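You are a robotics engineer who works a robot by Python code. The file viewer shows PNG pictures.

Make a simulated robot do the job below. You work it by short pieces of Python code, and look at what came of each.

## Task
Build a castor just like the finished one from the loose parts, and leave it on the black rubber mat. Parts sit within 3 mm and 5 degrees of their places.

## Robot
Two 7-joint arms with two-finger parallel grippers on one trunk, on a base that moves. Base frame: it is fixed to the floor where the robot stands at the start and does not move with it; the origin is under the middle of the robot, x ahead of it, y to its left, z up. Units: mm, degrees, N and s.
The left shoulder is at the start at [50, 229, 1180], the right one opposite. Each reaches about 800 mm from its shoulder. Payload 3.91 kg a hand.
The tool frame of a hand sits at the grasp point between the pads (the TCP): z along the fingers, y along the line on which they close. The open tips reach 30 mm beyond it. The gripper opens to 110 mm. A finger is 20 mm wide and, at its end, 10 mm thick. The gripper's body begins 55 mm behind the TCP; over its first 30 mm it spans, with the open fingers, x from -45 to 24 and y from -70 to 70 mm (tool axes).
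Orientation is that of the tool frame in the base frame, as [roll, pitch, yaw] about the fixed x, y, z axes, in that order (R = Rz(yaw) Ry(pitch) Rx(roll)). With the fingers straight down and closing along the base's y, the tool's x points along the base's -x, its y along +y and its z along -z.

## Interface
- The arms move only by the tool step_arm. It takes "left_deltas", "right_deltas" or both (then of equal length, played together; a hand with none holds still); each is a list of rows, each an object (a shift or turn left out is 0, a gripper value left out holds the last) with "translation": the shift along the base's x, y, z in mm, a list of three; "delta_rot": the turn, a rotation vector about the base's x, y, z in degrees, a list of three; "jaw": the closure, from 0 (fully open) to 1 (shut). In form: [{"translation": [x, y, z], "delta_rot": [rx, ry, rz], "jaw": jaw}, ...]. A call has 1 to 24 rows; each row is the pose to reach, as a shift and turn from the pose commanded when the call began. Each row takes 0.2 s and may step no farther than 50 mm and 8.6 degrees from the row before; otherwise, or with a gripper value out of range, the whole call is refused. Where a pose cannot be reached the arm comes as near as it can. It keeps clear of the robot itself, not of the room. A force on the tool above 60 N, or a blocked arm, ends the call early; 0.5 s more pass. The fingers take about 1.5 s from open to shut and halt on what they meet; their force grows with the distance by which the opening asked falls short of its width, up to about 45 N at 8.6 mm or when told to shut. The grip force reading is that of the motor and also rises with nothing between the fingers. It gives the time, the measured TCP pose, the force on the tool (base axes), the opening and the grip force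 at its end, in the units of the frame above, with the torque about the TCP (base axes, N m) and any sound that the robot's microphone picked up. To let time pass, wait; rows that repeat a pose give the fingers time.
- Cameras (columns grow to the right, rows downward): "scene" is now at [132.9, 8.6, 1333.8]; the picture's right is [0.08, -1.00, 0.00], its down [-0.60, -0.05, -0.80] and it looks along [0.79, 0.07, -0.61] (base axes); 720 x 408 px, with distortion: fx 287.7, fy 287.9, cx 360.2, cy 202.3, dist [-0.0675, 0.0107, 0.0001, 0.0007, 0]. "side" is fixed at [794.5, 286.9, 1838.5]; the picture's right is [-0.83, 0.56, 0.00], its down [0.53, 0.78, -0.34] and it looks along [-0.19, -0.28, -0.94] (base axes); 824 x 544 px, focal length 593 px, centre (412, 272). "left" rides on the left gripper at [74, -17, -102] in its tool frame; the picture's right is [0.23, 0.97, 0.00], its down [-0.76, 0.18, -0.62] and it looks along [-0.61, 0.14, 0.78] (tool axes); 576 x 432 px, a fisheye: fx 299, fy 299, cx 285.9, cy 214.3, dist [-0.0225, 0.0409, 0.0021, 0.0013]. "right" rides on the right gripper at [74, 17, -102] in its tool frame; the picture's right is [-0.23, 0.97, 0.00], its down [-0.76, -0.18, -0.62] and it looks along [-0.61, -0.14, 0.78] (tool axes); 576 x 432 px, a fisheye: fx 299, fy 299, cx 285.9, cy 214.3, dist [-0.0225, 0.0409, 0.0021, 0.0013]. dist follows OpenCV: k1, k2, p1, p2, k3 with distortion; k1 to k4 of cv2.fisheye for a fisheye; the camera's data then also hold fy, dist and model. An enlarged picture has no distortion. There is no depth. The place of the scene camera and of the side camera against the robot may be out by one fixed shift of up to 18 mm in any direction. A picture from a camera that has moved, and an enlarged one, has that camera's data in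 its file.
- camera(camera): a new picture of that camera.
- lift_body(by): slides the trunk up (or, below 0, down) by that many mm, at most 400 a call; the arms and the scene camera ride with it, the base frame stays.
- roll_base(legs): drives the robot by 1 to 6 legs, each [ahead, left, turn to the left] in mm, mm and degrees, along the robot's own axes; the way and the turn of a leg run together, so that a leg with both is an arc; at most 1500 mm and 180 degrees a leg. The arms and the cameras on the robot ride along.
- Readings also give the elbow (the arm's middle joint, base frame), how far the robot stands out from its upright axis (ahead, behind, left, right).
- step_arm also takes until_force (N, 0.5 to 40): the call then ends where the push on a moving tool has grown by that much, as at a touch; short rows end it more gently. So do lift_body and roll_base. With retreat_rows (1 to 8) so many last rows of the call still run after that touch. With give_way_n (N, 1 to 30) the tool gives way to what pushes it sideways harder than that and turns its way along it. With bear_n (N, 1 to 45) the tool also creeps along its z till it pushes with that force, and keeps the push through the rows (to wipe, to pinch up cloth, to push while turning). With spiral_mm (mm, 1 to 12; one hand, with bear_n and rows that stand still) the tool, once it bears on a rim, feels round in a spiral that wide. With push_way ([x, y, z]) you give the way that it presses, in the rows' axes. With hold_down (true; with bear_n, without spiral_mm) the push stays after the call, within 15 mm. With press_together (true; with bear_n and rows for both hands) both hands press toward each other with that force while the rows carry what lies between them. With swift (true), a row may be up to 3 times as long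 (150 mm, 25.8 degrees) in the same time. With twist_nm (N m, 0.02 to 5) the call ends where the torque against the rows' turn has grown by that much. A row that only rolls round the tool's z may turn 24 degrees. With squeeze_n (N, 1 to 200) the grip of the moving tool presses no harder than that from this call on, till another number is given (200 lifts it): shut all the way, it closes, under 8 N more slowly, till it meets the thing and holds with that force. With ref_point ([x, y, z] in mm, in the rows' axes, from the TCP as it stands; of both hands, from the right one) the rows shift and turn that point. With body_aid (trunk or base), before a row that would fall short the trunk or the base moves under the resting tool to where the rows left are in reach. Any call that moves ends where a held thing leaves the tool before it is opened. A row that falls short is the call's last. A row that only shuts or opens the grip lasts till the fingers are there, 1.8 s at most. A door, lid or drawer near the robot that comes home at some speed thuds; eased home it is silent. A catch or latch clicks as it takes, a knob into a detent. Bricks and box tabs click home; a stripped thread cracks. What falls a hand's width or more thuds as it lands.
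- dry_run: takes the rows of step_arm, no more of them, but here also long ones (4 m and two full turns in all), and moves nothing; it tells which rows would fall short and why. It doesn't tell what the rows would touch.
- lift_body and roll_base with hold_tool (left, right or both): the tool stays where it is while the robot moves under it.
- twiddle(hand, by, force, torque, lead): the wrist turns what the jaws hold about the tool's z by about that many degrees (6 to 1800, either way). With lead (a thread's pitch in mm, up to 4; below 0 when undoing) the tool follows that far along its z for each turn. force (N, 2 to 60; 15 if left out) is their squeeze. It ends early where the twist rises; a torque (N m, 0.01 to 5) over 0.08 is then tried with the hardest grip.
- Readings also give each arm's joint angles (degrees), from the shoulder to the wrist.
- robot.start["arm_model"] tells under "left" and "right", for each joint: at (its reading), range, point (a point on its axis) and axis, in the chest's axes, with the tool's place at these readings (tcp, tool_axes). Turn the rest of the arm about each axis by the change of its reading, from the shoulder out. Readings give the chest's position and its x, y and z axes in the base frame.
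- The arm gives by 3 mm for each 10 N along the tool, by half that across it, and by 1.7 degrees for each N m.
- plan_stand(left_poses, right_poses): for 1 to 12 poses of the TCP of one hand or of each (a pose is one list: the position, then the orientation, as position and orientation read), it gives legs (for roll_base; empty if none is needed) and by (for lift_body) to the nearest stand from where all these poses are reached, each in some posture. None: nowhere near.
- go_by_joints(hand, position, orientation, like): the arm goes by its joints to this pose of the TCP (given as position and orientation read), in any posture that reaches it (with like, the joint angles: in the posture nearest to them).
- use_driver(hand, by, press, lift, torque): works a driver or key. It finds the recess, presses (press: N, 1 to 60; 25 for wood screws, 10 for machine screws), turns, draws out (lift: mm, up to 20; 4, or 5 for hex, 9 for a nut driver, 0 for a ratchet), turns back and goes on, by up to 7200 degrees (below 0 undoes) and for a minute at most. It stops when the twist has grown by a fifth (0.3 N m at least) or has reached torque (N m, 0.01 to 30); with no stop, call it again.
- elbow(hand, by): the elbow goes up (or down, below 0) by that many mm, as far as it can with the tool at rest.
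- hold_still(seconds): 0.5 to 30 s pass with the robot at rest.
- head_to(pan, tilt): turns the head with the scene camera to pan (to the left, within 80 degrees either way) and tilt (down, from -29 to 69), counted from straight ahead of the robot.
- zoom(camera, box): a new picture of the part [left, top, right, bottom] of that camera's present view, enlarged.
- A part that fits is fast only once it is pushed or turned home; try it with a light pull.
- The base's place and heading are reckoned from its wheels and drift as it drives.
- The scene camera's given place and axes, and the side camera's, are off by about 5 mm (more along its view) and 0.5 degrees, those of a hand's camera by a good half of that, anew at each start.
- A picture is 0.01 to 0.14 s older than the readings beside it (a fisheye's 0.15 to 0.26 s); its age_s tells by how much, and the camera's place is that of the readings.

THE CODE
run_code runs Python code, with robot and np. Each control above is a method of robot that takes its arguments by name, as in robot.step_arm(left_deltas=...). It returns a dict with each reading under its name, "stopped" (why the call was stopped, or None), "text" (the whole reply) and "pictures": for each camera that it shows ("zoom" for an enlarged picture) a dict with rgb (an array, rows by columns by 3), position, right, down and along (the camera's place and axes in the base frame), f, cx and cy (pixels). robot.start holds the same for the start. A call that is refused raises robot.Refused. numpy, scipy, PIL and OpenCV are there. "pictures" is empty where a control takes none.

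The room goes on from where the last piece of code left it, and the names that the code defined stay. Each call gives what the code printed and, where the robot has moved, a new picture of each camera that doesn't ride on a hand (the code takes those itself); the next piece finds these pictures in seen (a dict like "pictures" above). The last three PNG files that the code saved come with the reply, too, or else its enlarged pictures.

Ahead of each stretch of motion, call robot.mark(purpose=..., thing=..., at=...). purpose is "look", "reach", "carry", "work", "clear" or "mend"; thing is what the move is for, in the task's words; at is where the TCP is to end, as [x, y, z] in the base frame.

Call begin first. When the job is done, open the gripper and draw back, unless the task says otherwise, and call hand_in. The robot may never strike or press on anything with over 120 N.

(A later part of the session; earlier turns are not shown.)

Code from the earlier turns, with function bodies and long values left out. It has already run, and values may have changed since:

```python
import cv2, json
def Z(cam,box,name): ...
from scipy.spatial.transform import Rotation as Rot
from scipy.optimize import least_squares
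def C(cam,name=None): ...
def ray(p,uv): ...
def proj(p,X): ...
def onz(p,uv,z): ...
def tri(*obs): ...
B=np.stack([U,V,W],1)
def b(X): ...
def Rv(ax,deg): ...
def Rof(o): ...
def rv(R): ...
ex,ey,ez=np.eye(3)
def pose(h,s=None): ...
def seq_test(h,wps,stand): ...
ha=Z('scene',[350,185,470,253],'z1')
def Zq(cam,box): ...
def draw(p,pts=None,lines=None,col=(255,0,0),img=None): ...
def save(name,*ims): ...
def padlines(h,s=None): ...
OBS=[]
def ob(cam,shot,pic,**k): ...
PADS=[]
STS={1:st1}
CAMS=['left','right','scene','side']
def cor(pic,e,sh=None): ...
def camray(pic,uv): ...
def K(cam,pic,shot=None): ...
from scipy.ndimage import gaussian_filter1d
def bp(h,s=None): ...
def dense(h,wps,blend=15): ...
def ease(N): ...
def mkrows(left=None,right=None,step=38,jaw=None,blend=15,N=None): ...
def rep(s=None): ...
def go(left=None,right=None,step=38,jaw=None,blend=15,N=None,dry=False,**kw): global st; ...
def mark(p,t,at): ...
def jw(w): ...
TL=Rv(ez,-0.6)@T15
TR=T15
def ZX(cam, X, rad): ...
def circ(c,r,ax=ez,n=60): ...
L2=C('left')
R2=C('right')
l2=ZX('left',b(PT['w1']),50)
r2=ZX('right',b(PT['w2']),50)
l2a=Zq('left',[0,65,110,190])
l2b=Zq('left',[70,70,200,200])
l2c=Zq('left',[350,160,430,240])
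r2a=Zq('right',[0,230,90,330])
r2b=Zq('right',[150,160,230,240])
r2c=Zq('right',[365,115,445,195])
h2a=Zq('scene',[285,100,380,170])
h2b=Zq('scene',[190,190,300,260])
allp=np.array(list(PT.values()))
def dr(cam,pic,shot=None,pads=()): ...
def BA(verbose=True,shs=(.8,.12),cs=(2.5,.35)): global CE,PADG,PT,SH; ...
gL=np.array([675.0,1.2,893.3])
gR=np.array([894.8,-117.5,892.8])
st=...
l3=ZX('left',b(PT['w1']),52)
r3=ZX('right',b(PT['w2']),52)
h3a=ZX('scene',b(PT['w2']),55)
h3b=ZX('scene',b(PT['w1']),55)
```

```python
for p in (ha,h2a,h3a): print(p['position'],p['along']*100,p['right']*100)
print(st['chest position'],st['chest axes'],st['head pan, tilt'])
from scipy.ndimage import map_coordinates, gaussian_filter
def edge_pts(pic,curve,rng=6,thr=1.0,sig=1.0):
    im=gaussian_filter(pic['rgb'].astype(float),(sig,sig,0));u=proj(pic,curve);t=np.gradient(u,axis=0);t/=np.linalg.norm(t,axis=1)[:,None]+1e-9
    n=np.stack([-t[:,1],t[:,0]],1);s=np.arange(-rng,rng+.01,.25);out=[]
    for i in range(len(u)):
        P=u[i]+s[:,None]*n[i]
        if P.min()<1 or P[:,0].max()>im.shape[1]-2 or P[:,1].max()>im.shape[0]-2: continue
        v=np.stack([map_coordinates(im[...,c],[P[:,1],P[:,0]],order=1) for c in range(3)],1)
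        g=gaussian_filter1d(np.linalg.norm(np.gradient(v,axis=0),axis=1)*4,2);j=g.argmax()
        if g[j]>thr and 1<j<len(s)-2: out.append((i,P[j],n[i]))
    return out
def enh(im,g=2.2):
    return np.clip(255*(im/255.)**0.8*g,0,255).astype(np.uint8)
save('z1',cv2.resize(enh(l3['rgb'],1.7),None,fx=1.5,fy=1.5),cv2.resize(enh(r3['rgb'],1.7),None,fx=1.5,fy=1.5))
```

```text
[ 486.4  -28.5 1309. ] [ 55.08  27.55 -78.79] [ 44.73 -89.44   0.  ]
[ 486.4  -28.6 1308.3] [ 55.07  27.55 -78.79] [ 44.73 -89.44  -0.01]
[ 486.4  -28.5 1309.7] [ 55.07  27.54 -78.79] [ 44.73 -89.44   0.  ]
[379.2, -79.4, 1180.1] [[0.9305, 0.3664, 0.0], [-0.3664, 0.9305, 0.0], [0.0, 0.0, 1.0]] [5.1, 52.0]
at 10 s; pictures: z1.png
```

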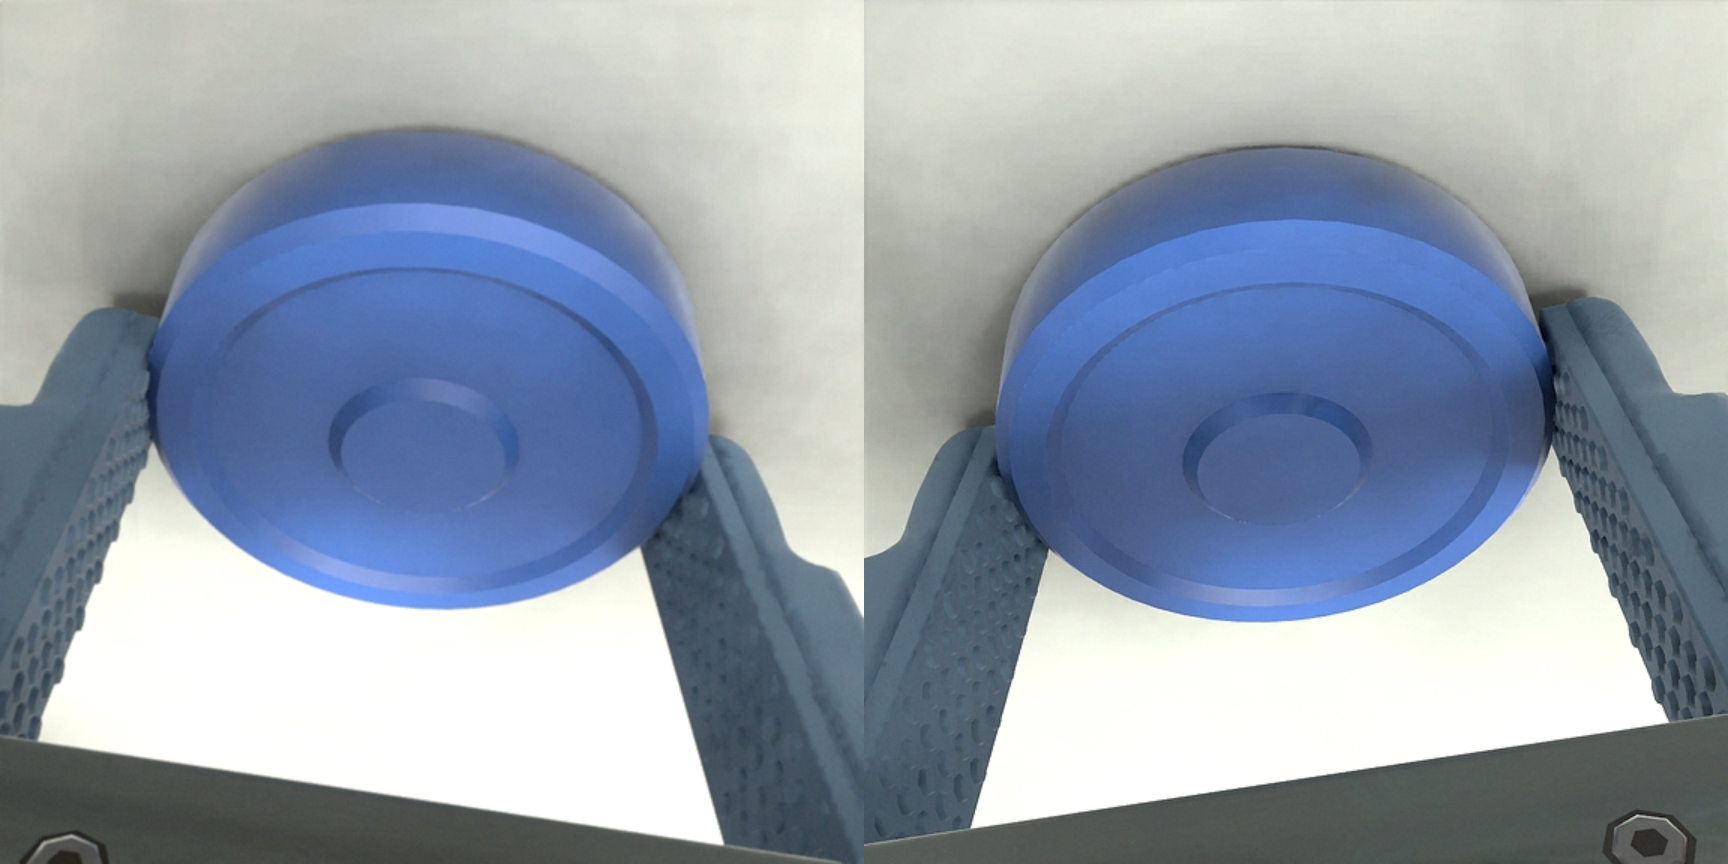

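```python
def dr(cam,pic,shot=None):
    allp=np.array(list(PT.values()))
    q=K(cam,pic,shot);P=allp[((allp-q['position'])@q['along'])>20]
    u=np.atleast_2d(proj(q,P));P=P[(np.abs(u)<2000).all(1)]
    return draw(q,pts=P if len(P) else None)
def arc(c,r,ax,ref,a0,a1,n=40):
    ax=np.array(ax,float);ax/=np.linalg.norm(ax);a=np.array(ref,float);a=a-ax*(a@ax);a/=np.linalg.norm(a);c2=np.cross(ax,a);t=np.radians(np.linspace(a0,a1,n))
    return (np.array(c)+r*(np.outer(np.cos(t),a)+np.outer(np.sin(t),c2)))@B.T
def pp(pic,X):
    X=X-pic['position'];z=X@pic['along'];return np.stack([X@pic['right']/z*pic['f']+pic['cx'],X@pic['down']/z*pic['f']+pic['cy']],1)
def fit(model,x0,prior=None,rngs=(8,5,3),thr=0.7):
    # model(x) -> list of (pic, curve)
    x=np.array(x0,float);x0=x.copy()
    for rng in rngs:
        E=[edge_pts(p,c,rng,thr) for p,c in model(x)]
        E=[(np.array([e[0] for e in es],int),np.array([e[1] for e in es]),np.array([e[2] for e in es])) if es else None for es in E]
        def res(x):
            r=[((pp(p,c[e[0]])-e[1])*e[2]).sum(1) for (p,c),e in zip(model(x),E) if e is not None]
            if prior is not None: r.append((x-x0)/prior)
            return np.concatenate(r)
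        s=least_squares(res,x,loss='cauchy',f_scale=1.0);x=s.x
    return x,np.median(np.abs(s.fun)),len(s.fun)
WG=np.array([35.3,2.2,10,12,2,30.])
def wheel_curves(pic,c,ax,g=None):
    g=WG if g is None else g
    ax=np.array(ax,float)/np.linalg.norm(ax);ref=b(pic['position'])-c
    return [(pic,k) for k in [arc(c-g[1]*ax,37.5,ax,ref,-65,65),arc(c,g[0],ax,ref,-50,50),arc(c,g[0],ax,ref,140,220),arc(c,g[2],ax,ref,-90,90,20),arc(c-g[4]*ax,g[3],ax,ref,-90,90,20)]]
WT={}
ims=[]
for h,pic,pic2,n in(('left',l3,l2,'w1'),('right',r3,r2,'w2')):
    q=K(h,pic)
    x,e,m=fit(lambda x:wheel_curves(q,x[:3],ez,x[3:]),np.r_[b(PT[n])+([0,-.5,0] if h=='left' else [1,-1.2,0]),WG],prior=np.array([9,9,9,1,.3,1,1,.3,1]))
    p,R=bp(h);print(h,x,e,m,'in tool',(x[:3]-p)@R, 'cam in tool',(b(pic['position'])-p)@R)
    A=B.T@np.stack([q['right'],q['down'],q['along']],1)
    WT[h]=((x[:3]-b(q['position']))@A,ez@A)
    ims.append(draw(q,lines=[c for _,c in wheel_curves(q,x[:3],ez,x[3:])],img=enh(pic['rgb'],1.6)))
print(WT)
save('z1',*ims)
```

```text
left [675.45   0.08 881.64  35.44   1.95  10.99  12.96   1.82  30.  ] 0.050156717563809766 164 in tool [ 4.27  0.96 13.5 ] cam in tool [  75.64  -16.01 -102.85]
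right [ 900.76 -119.22  880.15   35.38    1.79   10.97   12.94    1.85   30.  ] 0.046041526309081225 161 in tool [-1.49 -1.71 15.16] cam in tool [  72.93   15.24 -103.05]
{'left': (array([  0.23, -14.84, 135.62]), array([-0.06,  0.8 , -0.6 ])), 'right': (array([  2.18, -14.36, 137.63]), array([ 0.06,  0.8 , -0.6 ]))}
at 10 s; pictures: z1.png
```

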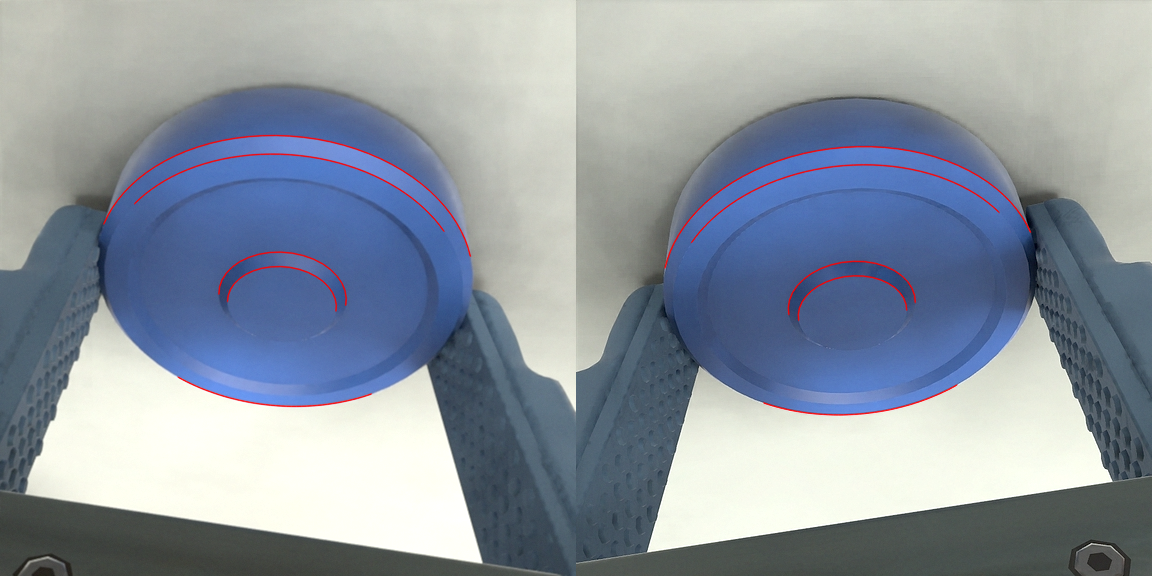

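```python
WG=np.array([35.45,1.95,11,13,1.9,30.])
def mkrows(left=None,right=None,step=38,jaw=None,blend=15,N=None,delay=None):
    D={h:dense(h,w,blend) for h,w in (('left',left),('right',right)) if w is not None}
    if delay is None:
        L=max(d[4] for d in D.values());N=N or max(2,int(np.ceil(L/step+1.64)));FR={h:ease(N) for h in D}
    else:
        FR={h:np.r_[np.zeros(delay.get(h,0)),ease(max(2,int(np.ceil(D[h][4]/step+1.64))))] for h in D}
        N=max(len(f) for f in FR.values());FR={h:np.r_[f,np.ones(N-len(f))] for h,f in FR.items()}
    out={}
    for h,(p0,R0_,Pd,Q,_) in D.items():
        rows=[]
        for f in FR[h]:
            x=f*(len(Pd)-1);ii=np.arange(len(Pd))
            p=np.array([np.interp(x,ii,Pd[:,k]) for k in range(3)]);q=np.array([np.interp(x,ii,Q[:,k]) for k in range(4)])
            r=dict(translation=list(map(float,B@(p-p0))),delta_rot=list(map(float,B@rv(Rot.from_quat(q).as_matrix()@R0_.T))))
            if jaw and h in jaw: r['jaw']=float(jaw[h])
            rows.append(r)
        out[h+'_deltas']=rows
    return out
def go(left=None,right=None,step=38,jaw=None,blend=15,N=None,delay=None,dry=False,**kw):
    global st
    rows=mkrows(left,right,step,jaw,blend,N,delay)
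    t=robot.dry_run(**rows)['text']
    if dry or 'every row is in reach' not in t:
        print(len(list(rows.values())[0]),'rows',t)
        if dry:
            for i in range(len(list(rows.values())[0])): print(i,[ (bp(k[:-7])[0]+b(v[i]['translation'])).round(0) for k,v in rows.items()])
            return
        raise RuntimeError('not in reach')
    st=robot.step_arm(**rows,**kw);rep();return st
# wheel (outer face centre, outward axis) in the tool frame
pL,RL=bp('left');pR,RR=bp('right')
WT_tool={'left':(np.array([2.6,0,14.0]),ez@RL),'right':(np.array([-0.4,0,15.9]),ez@RR)}
print(WT_tool)
ax=b(PT['axle'])
hov=np.array([ax[0],ax[1],ax[2]+18+22])-RL@WT_tool['left'][0]
RHw=Rv(ex,90)@RR
A=dict(left=[(pL+[0,0,85],RL),(hov+[0,30,22],RL),(hov,RL)],right=[(pR+[-5,0,85],RR),((800,-200,1035),Rv(ex,22)@RR),((725,-440,1040),RHw)],delay=dict(left=6),blend=25)
print(hov);go(**A,dry=True)
```

```text
{'left': (array([ 2.6,  0. , 14. ]), array([-0.26, -0.01, -0.97])), 'right': (array([-0.4,  0. , 15.9]), array([-0.26,  0.01, -0.97]))}
[ 721.16 -239.75  979.  ]
18 rows every row is in reach
0 [array([676.,  -1., 896.]), array([ 894., -118.,  909.])]
1 [array([676.,  -1., 896.]), array([ 893., -118.,  937.])]
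2 [array([676.,  -1., 896.]), array([ 886., -122.,  969.])]
3 [array([676.,  -1., 896.]), array([ 869., -137.,  991.])]
4 [array([676.,  -1., 896.]), array([ 846., -158., 1007.])]
5 [array([676.,  -1., 896.]), array([ 822., -181., 1021.])]
6 [array([676.,  -1., 910.]), array([ 803., -203., 1032.])]
7 [array([676.,  -1., 938.]), array([ 792., -226., 1035.])]
8 [array([678.,  -8., 968.]), array([ 785., -250., 1036.])]
9 [array([683., -31., 982.]), array([ 777., -273., 1037.])]
10 [array([690., -65., 987.]), array([ 770., -296., 1037.])]
11 [array([ 697., -100.,  990.]), array([ 763., -319., 1037.])]
12 [array([ 705., -135.,  994.]), array([ 755., -343., 1038.])]
13 [array([ 712., -170.,  997.]), array([ 748., -366., 1038.])]
14 [array([ 718., -203.,  995.]), array([ 741., -389., 1039.])]
15 [array([ 721., -228.,  986.]), array([ 734., -413., 1039.])]
16 [array([ 721., -240.,  979.]), array([ 728., -431., 1040.])]
17 [array([ 721., -240.,  979.]), array([ 725., -440., 1040.])]
at 10 s; pictures: scene, side
```

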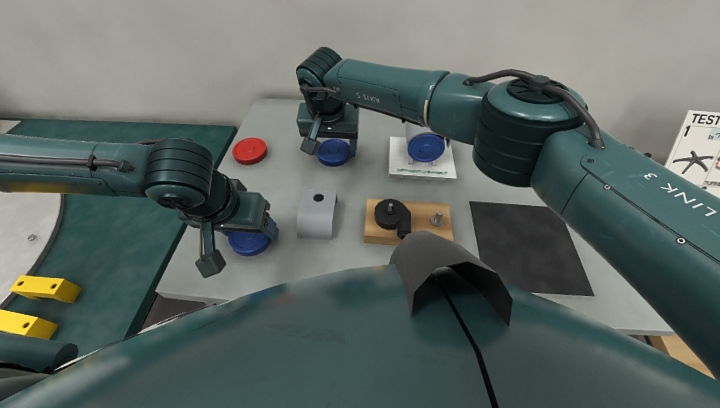

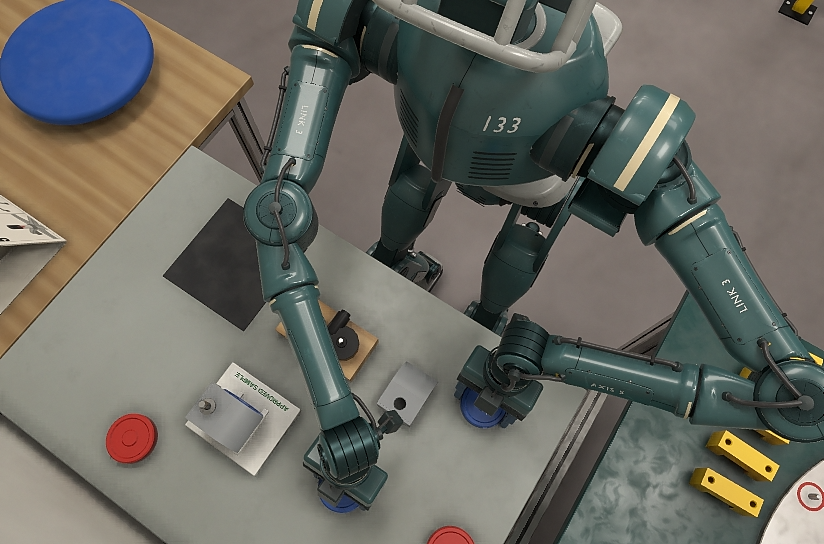

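```python
mark('carry','first blue wheel to the axle of the castor body',hov)
go(**A)
st4=st;STS[4]=st
L4=C('left');R4=C('right')
l4=ZX('left',[700,-255,900],95);l4w=Zq('left',[175,75,400,300])
r4=ZX('right',[722,-240,925],75);h4=ZX('scene',[722,-255,925],70)
save('z1',L4['rgb'],R4['rgb'])
save('z2',dr('left',l4),dr('right',r4))
save('z3',dr('scene',h4))
```

```text
t 13.8 stopped: None
  left [ 721.16 -237.49  977.9 ] z [ 26.2  -0.7 -96.5] y [  0.9 100.   -0.5] F [-0.01  0.76 -0.7 ] T [-0.03 -0.01  0.  ] w 73.6 45.1
  right [ 725.49 -440.97 1037.2 ] z [26.1 96.5  0.2] y [ -0.4  -0.1 100. ] F [-0.98  0.51 -0.5 ] T [0.   0.01 0.02] w 74.2 44.3
   left joints allow a turn about the tool's z of [270.0, -90.0]
   right joints allow a turn about the tool's z of [360.0, -20.0]
at 14 s; pictures: scene, side, z1.png, z2.png, z3.png
```

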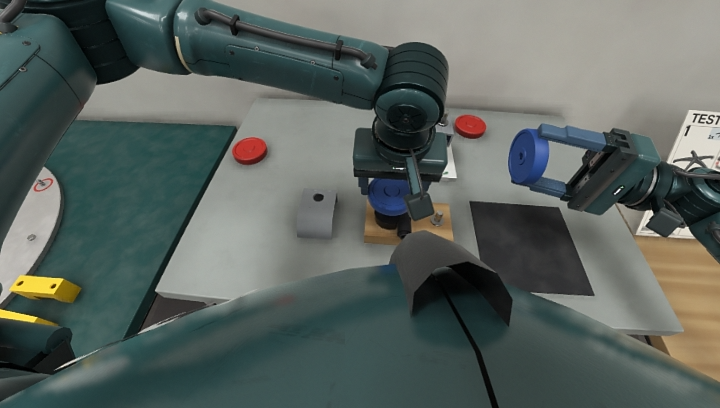

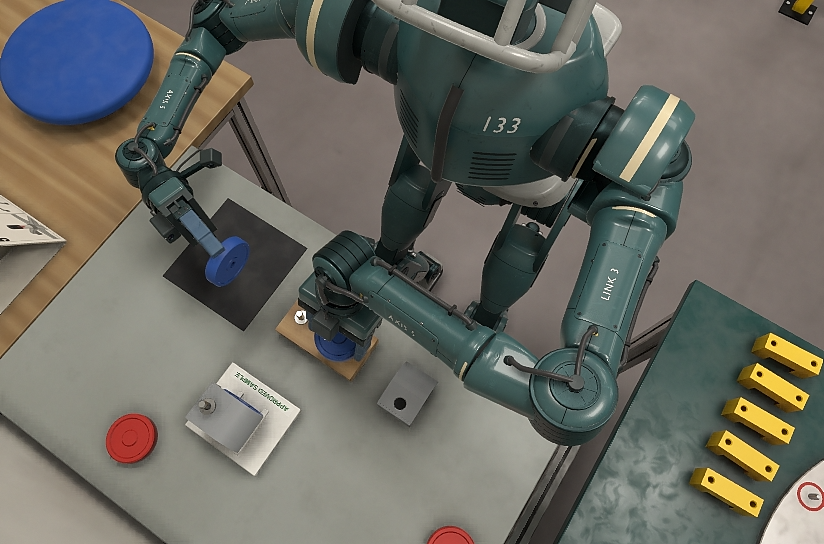

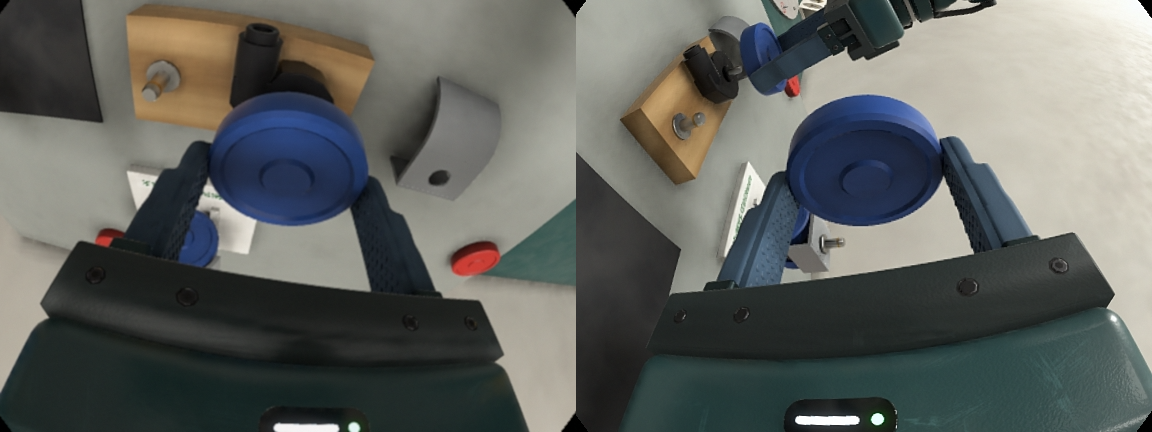

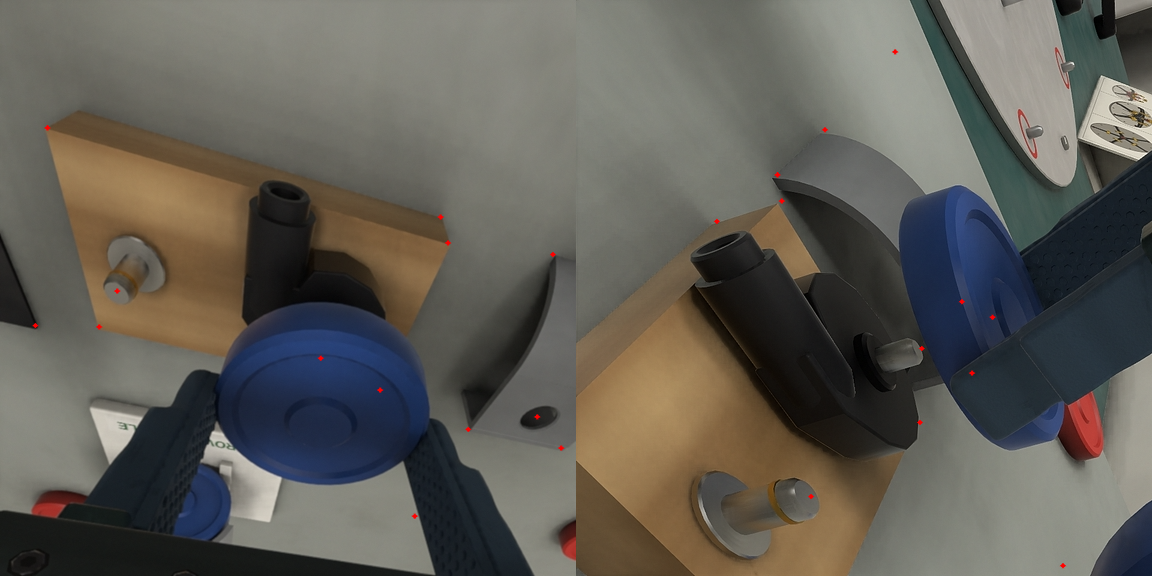

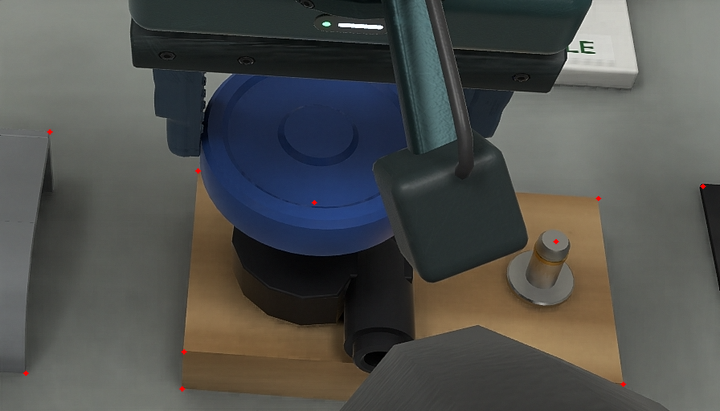

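```python
ob('left',4,l4,NR=(47,128),NL=(448,243),NLb=(440,216),FR=(100,329),stem=(117,291),hNR=(553,253),hFR=(469,431),hole=(538,417),m3=(36,327))
ob('right',4,r4,NL=(202,203),axle=(342,352),stem=(225,500),hNR=(197,177),hubA4=(424,302))
ob('scene',4,h4,NL=(184,352),NLb=(182,388),FR=(598,198),NR=(622,384),stem=(556,242),hubA4=(318,132))
ob('left',4,l4,hubA4=(319,424.5))
BA()
q=K('left',l4w,4);A_=B.T@np.stack([q['right'],q['down'],q['along']],1)
c0=b(q['position'])+A_@WT['left'][0];a0=A_@WT['left'][1];print(c0,a0*100)
x,e,m=fit(lambda x:wheel_curves(q,x[:3],[x[3],x[4],1]),np.r_[c0,a0[:2]]);print(x[:3],x[3:]*100,e,m)
hB=ZX('scene',[730,-410,1037],50)
save('z1',enh(hB['rgb'],1.5))
save('z2',draw(q,lines=[c for _,c in wheel_curves(q,x[:3],[x[3],x[4],1])]))
print(st['right_joint angles'],st['left_joint angles'],b(st['right_elbow']))
```

```text
cost 86.85533892923617 450
big right 4 axle 3.0
big right 4 hubA4 7.5
big scene 4 hubA4 3.7
big left 4 hubA4 2.7
left [ 0.24 -2.17  2.75 -0.08 -0.04 -0.13]
right [-0.4  -0.55  3.34 -0.03 -0.35 -0.04]
scene [-7.24 12.81  1.51  0.04  0.46 -0.22]
side [ 4.81 -0.97  6.13 -0.17  0.31  0.36]
[ 9.67  0.6  27.67]
('left', 1) [-0.5   0.35 -0.9 ] [0.02 0.04 0.12]
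('left', 2) [0.29 0.13 0.8 ] [ 0.04 -0.02 -0.  ]
('left', 4) [-0.47  0.59 -0.72] [ 0.   -0.01 -0.07]
('right', 1) [-0.12  0.07 -0.82] [0.08 0.04 0.11]
('right', 2) [ 0.58 -0.41  0.43] [-0.06 -0.07 -0.04]
('right', 4) [ 0.26 -0.77  1.25] [ 0.02  0.07 -0.06]
('scene', 1) [0.05 0.07 0.46] [-0.01  0.02 -0.02]
('scene', 2) [0.06 0.03 0.06] [ 0.02  0.   -0.01]
('scene', 4) [-0.14 -0.08 -0.55] [-0.03 -0.03  0.03]
FL [ 762.5  -198.51  887.26]
FR [ 761.19 -348.72  886.55]
NL [ 682.87 -198.06  886.54]
NLb [ 682.97 -198.04  860.81]
NR [ 681.58 -347.8   885.65]
axle [ 722.7  -239.22  923.75]
hFL [771.04 -79.94 894.21]
hFR [ 770.89 -141.47  895.03]
hNL [685.15 -79.39 861.3 ]
hNR [ 685.01 -141.26  861.38]
hole [ 751.46 -110.64  894.51]
hubA4 [ 719.55 -237.3   960.67]
m1 [ 609.78 -576.7   861.78]
m3 [ 788.34 -398.6   864.46]
m4 [ 787.05 -576.55  865.01]
sstem [ 911.44 -339.2   979.58]
stem [ 721.75 -323.65  910.38]
tc [567.28 131.42 858.44]
w1 [677.24   1.26 878.93]
w2 [ 900.31 -117.37  878.39]
[ 722.2  -236.94  960.8 ] [ -0.42   0.05 100.  ]
[ 722.14 -236.94  960.89] [-0.23  0.08] 0.023914416622052896 160
[1.6, 58.1, -6.8, 110.1, -36.2, 55.3, -172.3] [96.3, 13.9, -99.8, 109.4, 77.7, -81.6, 97.6] [ 385.74 -709.37 1014.4 ]
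at 14 s; pictures: z1.png, z2.png
```

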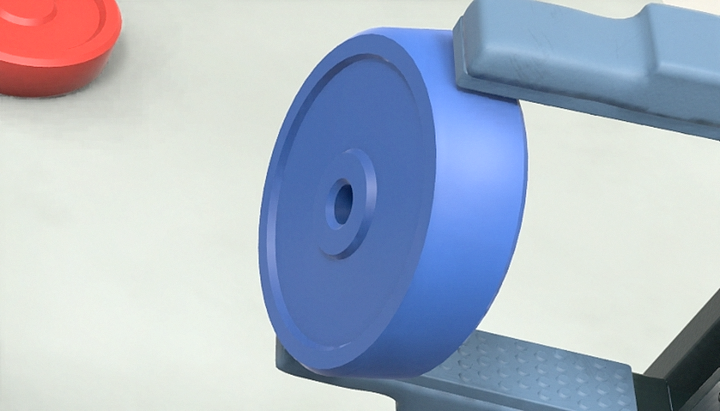

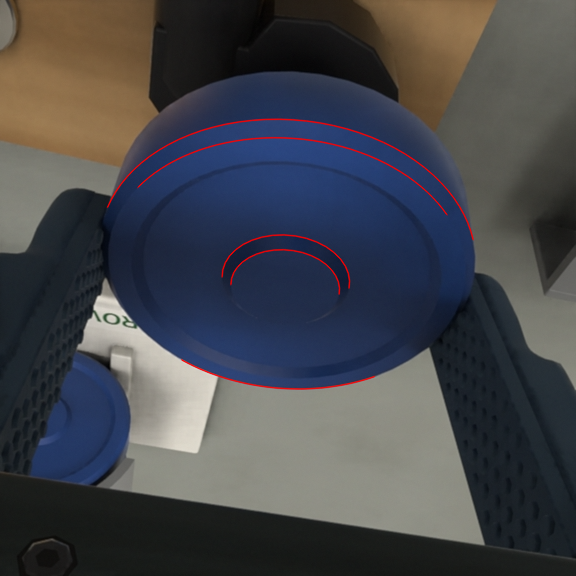

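```python
OBS[:]=[o for o in OBS if not(o[0]=='right' and o[3]=='hubA4')]
BA()
def held(h,pic,shot=None):
    q=K(h,pic,shot);A_=B.T@np.stack([q['right'],q['down'],q['along']],1)
    return b(q['position'])+A_@WT[h][0],A_@WT[h][1]
c0,a0=held('left',l4w,4);print(c0,a0*100,b(PT['axle'])-c0)
q=K('right',r4,4)
save('z2',draw(q,pts=PT['axle'],lines=[circ(c0-2*a0,37.5),circ(c0-16*a0,37.5),circ(c0,11)]))
```

```text
cost 27.980913089433308 447
left [-0.1  -0.87  1.99  0.24  0.05 -0.13]
right [-1.02  0.28  3.31  0.2  -0.21 -0.17]
scene [-7.05  9.4  -0.84 -0.35  0.48 -0.28]
side [4.76 1.1  2.6  0.03 0.3  0.3 ]
[ 9.65  0.62 27.  ]
('left', 1) [-0.17  0.43 -0.24] [-0.01  0.    0.12]
('left', 2) [-0.06  0.29  0.52] [ 0.05 -0.01 -0.01]
('left', 4) [-0.14 -0.11 -0.4 ] [-0.01  0.05 -0.07]
('right', 1) [ 0.11 -0.42 -0.19] [0.02 0.02 0.02]
('right', 2) [ 0.2  -0.41  0.12] [-0.03 -0.07 -0.04]
('right', 4) [0.09 0.18 0.21] [-0.01 -0.03  0.04]
('scene', 1) [-0.06  0.02 -0.13] [-0.01  0.   -0.01]
('scene', 2) [ 0.07 -0.02 -0.02] [-0.  0.  0.]
('scene', 4) [-0.03  0.02  0.13] [-0.    0.    0.01]
FL [ 762.26 -199.03  887.  ]
FR [ 761.05 -349.75  886.77]
NL [ 682.45 -198.65  886.56]
NLb [ 682.41 -198.59  860.99]
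NR [ 681.22 -348.92  886.24]
axle [ 722.41 -239.91  923.69]
hFL [770.73 -80.06 893.93]
hFR [ 770.66 -141.78  894.78]
hNL [684.45 -79.6  861.3 ]
hNR [ 684.37 -141.72  861.23]
hole [ 751.11 -110.88  894.48]
hubA4 [ 723.85 -237.88  958.95]
m1 [ 609.4  -578.94  862.  ]
m3 [ 788.15 -399.74  864.66]
m4 [ 787.28 -578.45  864.69]
sstem [ 912.2  -339.99  979.11]
stem [ 721.49 -324.62  910.75]
tc [566.   131.72 859.25]
w1 [676.5    1.32 879.12]
w2 [ 900.41 -117.62  877.39]
[ 722.09 -237.79  961.95] [  0.26   0.09 100.  ] [  0.32  -2.12 -38.26]
at 14 s; pictures: z2.png
```

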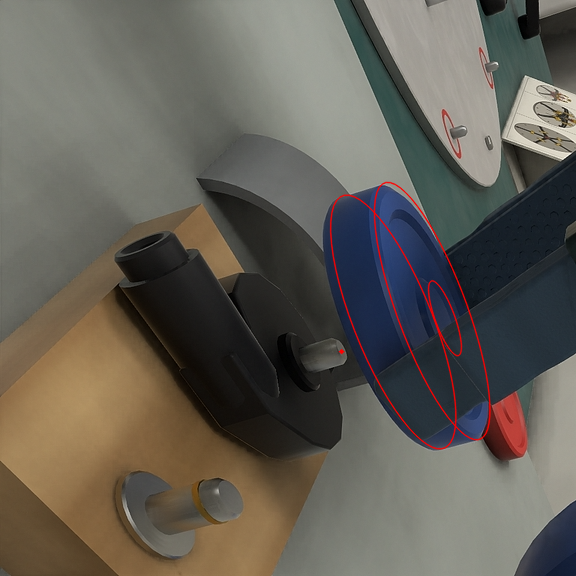

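```python
def rel(h,d,rot=(0,0,0),N=4,jaw=None,**kw):
    global st
    rows=[]
    for f in ease(N):
        r=dict(translation=list(map(float,B@np.array(d,float)*f)),delta_rot=list(map(float,B@np.array(rot,float)*f)))
        if jaw is not None: r['jaw']=jaw
        rows.append(r)
    st=robot.step_arm(**{h+'_deltas':rows},**kw);rep();return st
def seg(a,c,f0=0.05,f1=0.95,n=25):
    t=np.linspace(f0,f1,n)[:,None];return a+(c-a)*t
def shifted(q,x):
    return cor(q,np.zeros(6),np.r_[B@x[:3],B@x[3:6]])
def loc_block(pic):
    q=K('left',pic)
    NRb=PT['NR']+PT['NLb']-PT['NL']
    Ls=[seg(PT['NR'],PT['NL'],.03,.45),seg(PT['NR'],PT['NL'],.75,.97),seg(PT['NR'],PT['FR']),seg(PT['NL'],PT['FL'],.03,.25),seg(NRb,PT['NLb'],.03,.4),seg(NRb,PT['NLb'],.8,.97),seg(PT['NL'],PT['NLb'],n=8),seg(PT['FR'],PT['FL'],.02,.15,8)]
    x,e,m=fit(lambda x:[(shifted(q,x),L) for L in Ls],np.zeros(6),prior=np.array([3,3,3,.1,.1,.1]),rngs=(6,4,3))
    print('loc',x,e,m);return shifted(q,x),Ls
def heldq(h,q):
    A_=B.T@np.stack([q['right'],q['down'],q['along']],1)
    return b(q['position'])+A_@WT[h][0],A_@WT[h][1]
q,Ls=loc_block(l4);c0,a0=heldq('left',q);print(b(PT['axle'])-c0)
mark('carry','first blue wheel onto the axle',hov+[0,0,-33])
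rel('left',[0.3,-2.1,-17],N=4)
l5=ZX('left',[700,-265,895],100)
q,Ls=loc_block(l5);c0,a0=heldq('left',q);print(b(PT['axle'])-(c0-18*a0),a0*100)
r5=ZX('right',[722,-240,925],60)
save('z1',draw(q,lines=Ls),draw(K('right',r5),pts=PT['axle'],lines=[circ(c0-2*a0,37.5),circ(c0-16*a0,37.5)]))
```

```text
loc [-0.51 -0.54 -2.56 -0.01 -0.26  0.06] 0.025789926722693368 172
[  0.24  -1.9  -36.62]
t 15.0 stopped: None
  left [ 721.55 -239.17  961.  ] z [ 26.2  -0.7 -96.5] y [  0.9 100.   -0.5] F [ 0.25  0.33 -0.8 ] T [-0.04  0.02 -0.01] w 73.6 44.5
  right [ 725.56 -440.78 1037.3 ] z [26.1 96.5  0. ] y [ -0.5   0.1 100. ] F [-0.33  0.25  0.6 ] T [-0.   -0.01  0.01] w 74.2 44.6
   left joints allow a turn about the tool's z of [270.0, -90.0]
loc [-0.76 -0.64 -0.84  0.   -0.16 -0.  ] 0.019609384480546034 172
[-0.43  0.23 -3.35] [ -0.28   0.07 100.  ]
at 15 s; pictures: scene, side, z1.png
```

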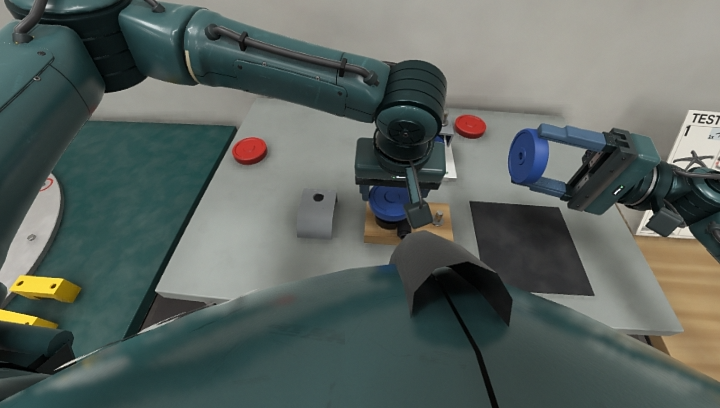

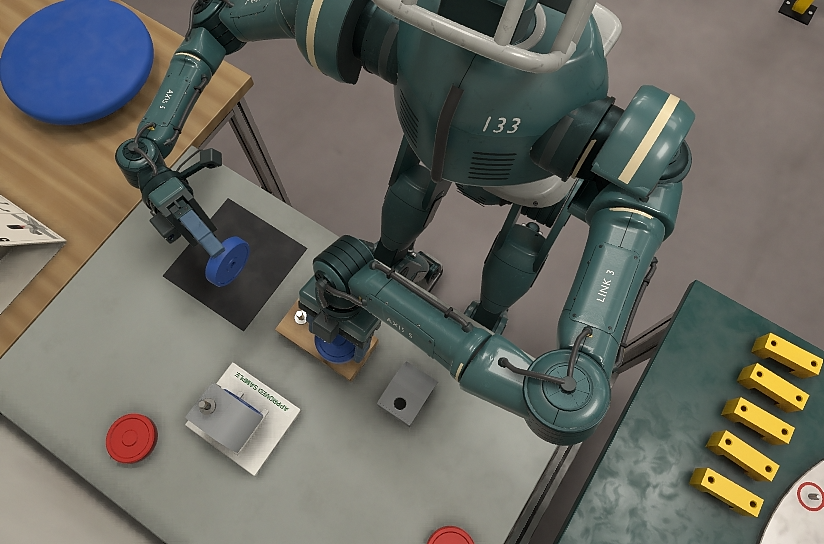

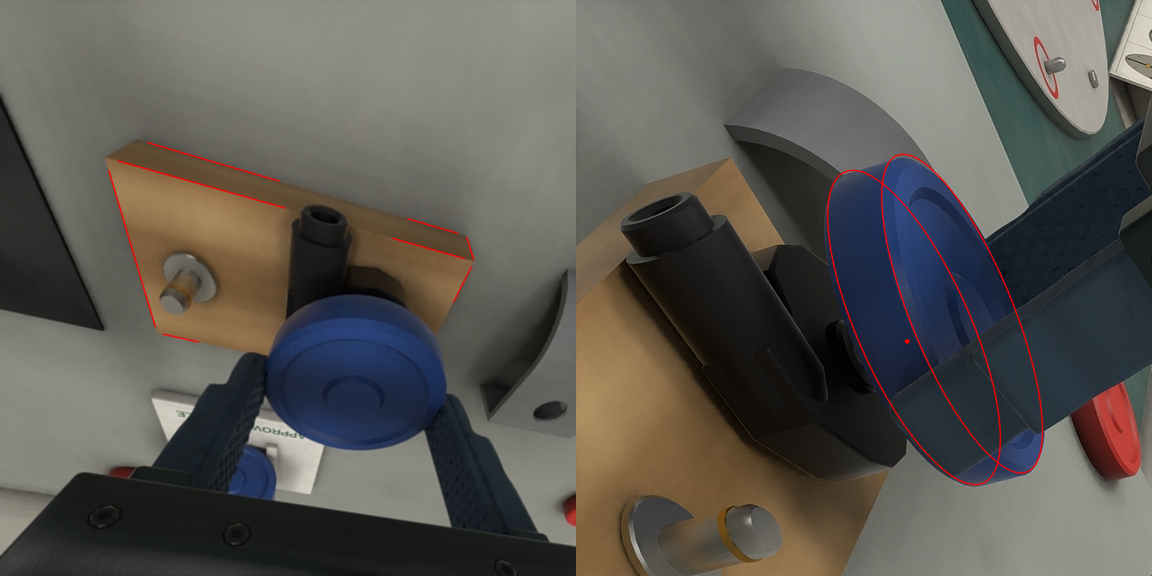

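```python
mark('work','press the first blue wheel onto the axle',[721.3,-239,945])
rel('left',[-0.2,0.1,-17],N=6,until_force=15)
print(st['text'][-400:])
l6=ZX('left',[700,-265,895],100)
q,Ls=loc_block(l6);c0,a0=heldq('left',q);print(b(PT['axle'])-(c0-18*a0),a0*100)
r6=ZX('right',[722,-240,915],60)
save('z1',draw(q,lines=Ls),enh(r6['rgb'],1.5))
```

```text
t 16.5 stopped: None
  left [ 721.25 -239.91  946.8 ] z [ 26.5  -1.  -96.4] y [  0.8 100.   -0.8] F [0.1  1.04 5.  ] T [-0.04  0.05 -0.01] w 73.6 45.0
  right [ 725.29 -440.67 1037.4 ] z [26.1 96.5  0. ] y [ -0.5   0.1 100. ] F [-0.37  0.15  0.6 ] T [ 0.01 -0.    0.02] w 74.2 44.1
   left joints allow a turn about the tool's z of [270.0, -90.0]
5.3, -172.2]
right_elbow: [628.6, -509.3, 1017.6]
left joints allow a turn about the tool's z of: [270.0, -90.0]
trunk travel left (down, up): [-400.0, 103.0]
robot x, y, heading: [379.9, -75.9, 21.8]
stands out: [436.0, 295.0, 336.0, 562.0]
chest position: [380.0, -78.2, 1180.9]
chest axes: [[0.9305, 0.3664, 0.0003], [-0.3664, 0.9305, -0.0001], [-0.0003, -0.0001, 1.0]]
head pan, tilt: [5.1, 52.0]
loc [-1.38  1.1  -1.95  0.   -0.17  0.03] 0.016390350809217316 172
[-1.14 -0.12 11.86] [ -0.55   0.55 100.  ]
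at 17 s; pictures: scene, side, z1.png
```

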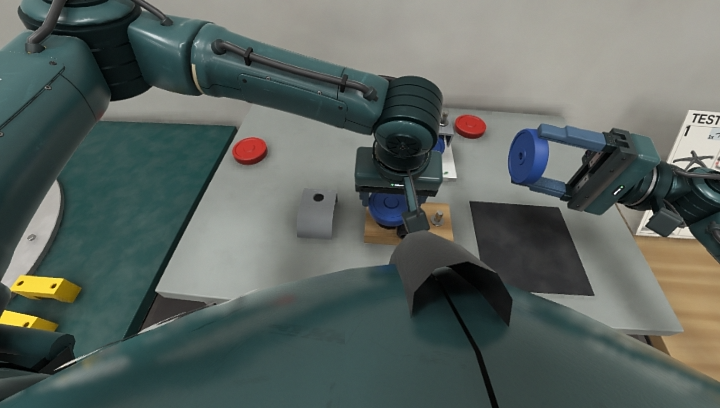

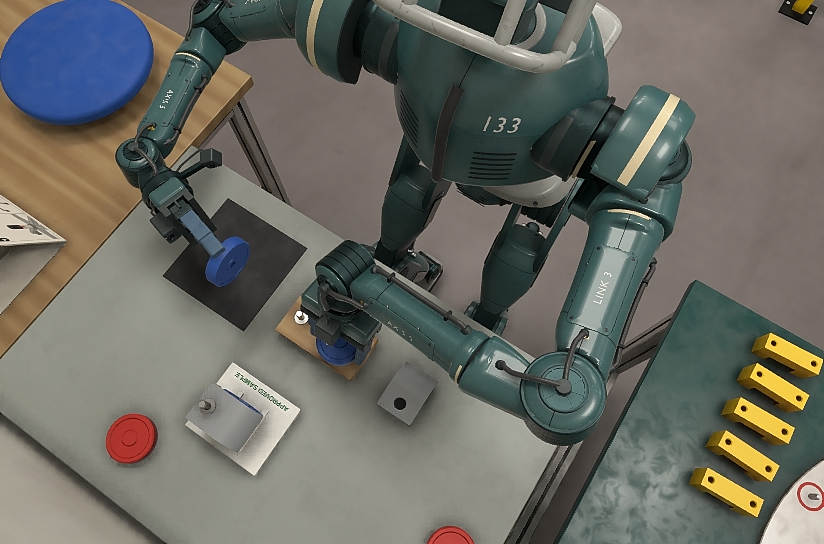

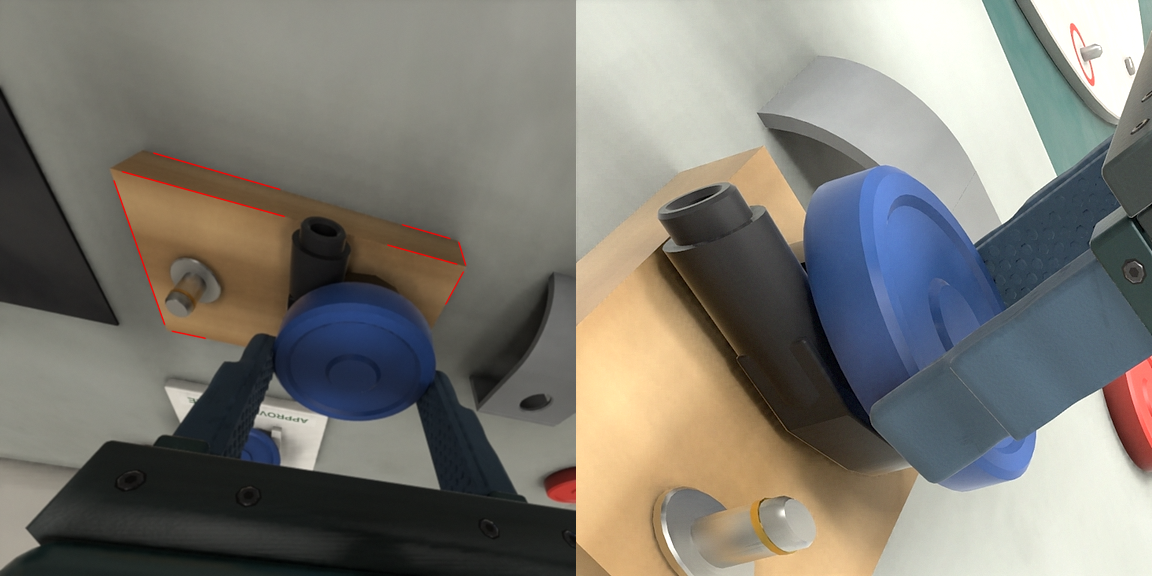

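```python
rel('left',[0.4,0.3,-8.5],N=5,until_force=32)
l7=ZX('left',[700,-265,895],100);l7w=Zq('left',[175,75,400,300])
q,Ls=loc_block(l7);c0,a0=heldq('left',q);print(b(PT['axle'])-(c0-18*a0),a0*100)
def refit_wheel(h,pic):
    q=K(h,pic);c0,a0=heldq(h,q);e1=np.cross(a0,[.3,.5,.8]);e1/=np.linalg.norm(e1);e2=np.cross(a0,e1)
    x,e,m=fit(lambda x:wheel_curves(q,x[:3],a0+x[3]*e1+x[4]*e2),np.r_[c0,0,0],rngs=(10,6,3))
    a=a0+x[3]*e1+x[4]*e2;a/=np.linalg.norm(a)
    print(h,'wheel slip',x[:3]-c0,'tilt',np.degrees(a-a0),e,m);return x[:3],a,q
refit_wheel('left',l7w)
r7=ZX('right',[722,-240,915],60)
save('z1',draw(q,lines=Ls),enh(r7['rgb'],1.5))
```

```text
t 17.7 stopped: None
  left [ 722.32 -239.92  946.2 ] z [ 27.2  -2.  -96.2] y [  1.  100.   -1.8] F [ 0.54  1.83 19.5 ] T [-0.27 -0.01  0.04] w 73.6 45.6
  right [ 724.65 -441.16 1038.6 ] z [26.1 96.5  0. ] y [ -0.5   0.1 100. ] F [-0.33  0.25 -0.1 ] T [-0.04 -0.05 -0.02] w 74.2 44.5
   left joints allow a turn about the tool's z of [270.0, -100.0]
   heard snap
loc [-0.62  0.64 -2.3  -0.01 -0.18  0.06] 0.04358296717175157 172
[-2.01  0.87 12.98] [-1.1   1.37 99.98]
left wheel slip [0.51 0.1  0.3 ] tilt [ 3.43  0.72 -0.09] 0.03334002313694647 155
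at 18 s; pictures: scene, side, z1.png
```

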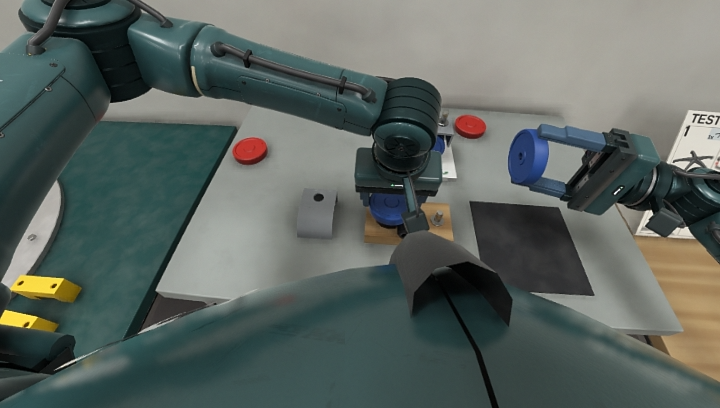

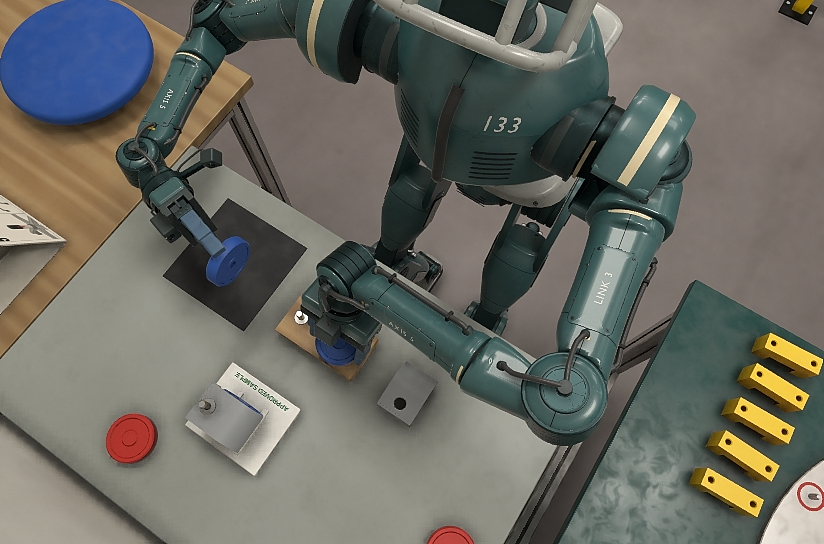

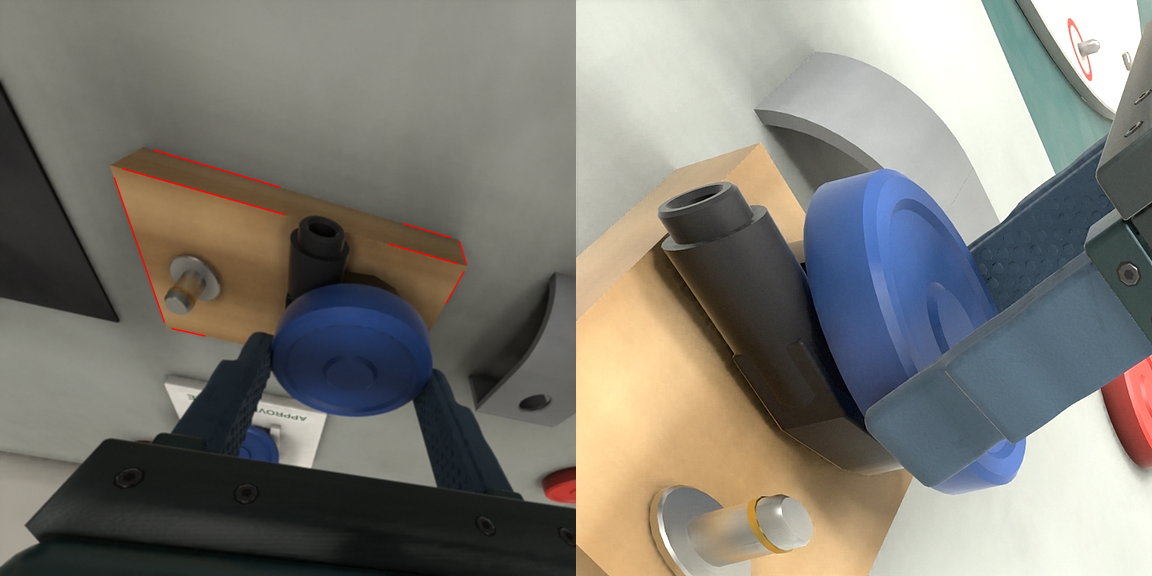

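```python
mark('carry','wheel and body up out of the block',[721.5,-239.5,985])
rel('left',[-0.3,-0.3,48],N=6)
l8=ZX('left',[705,-250,955],60);l8w=Zq('left',[175,75,400,300])
cA,aA,q=refit_wheel('left',l8w);print(cA,aA*100)
r8=ZX('right',[715,-245,950],60)
h8=ZX('scene',[715,-245,950],60)
save('z1',enh(l8['rgb'],1.5),enh(r8['rgb'],1.5))
save('z2',enh(h8['rgb'],1.5))
```

```text
t 19.2 stopped: None
  left [ 720.88 -239.76  984.1 ] z [ 26.4  -0.6 -96.5] y [  0.9 100.   -0.3] F [ 1.01 -0.96 -1.2 ] T [-0.    0.02  0.  ] w 73.6 44.2
  right [ 723.86 -442.03 1038.  ] z [26.1 96.5  0. ] y [ -0.3   0.1 100. ] F [-1.03 -0.66 -0.3 ] T [-0.02  0.01 -0.03] w 74.2 44.6
   left joints allow a turn about the tool's z of [270.0, -90.0]
left wheel slip [0.46 0.09 0.43] tilt [ 3.75  0.74 -0.13] 0.03964490911913822 152
[ 724.22 -237.76  969.67] [ 6.5   1.37 99.78]
at 19 s; pictures: scene, side, z1.png, z2.png
```

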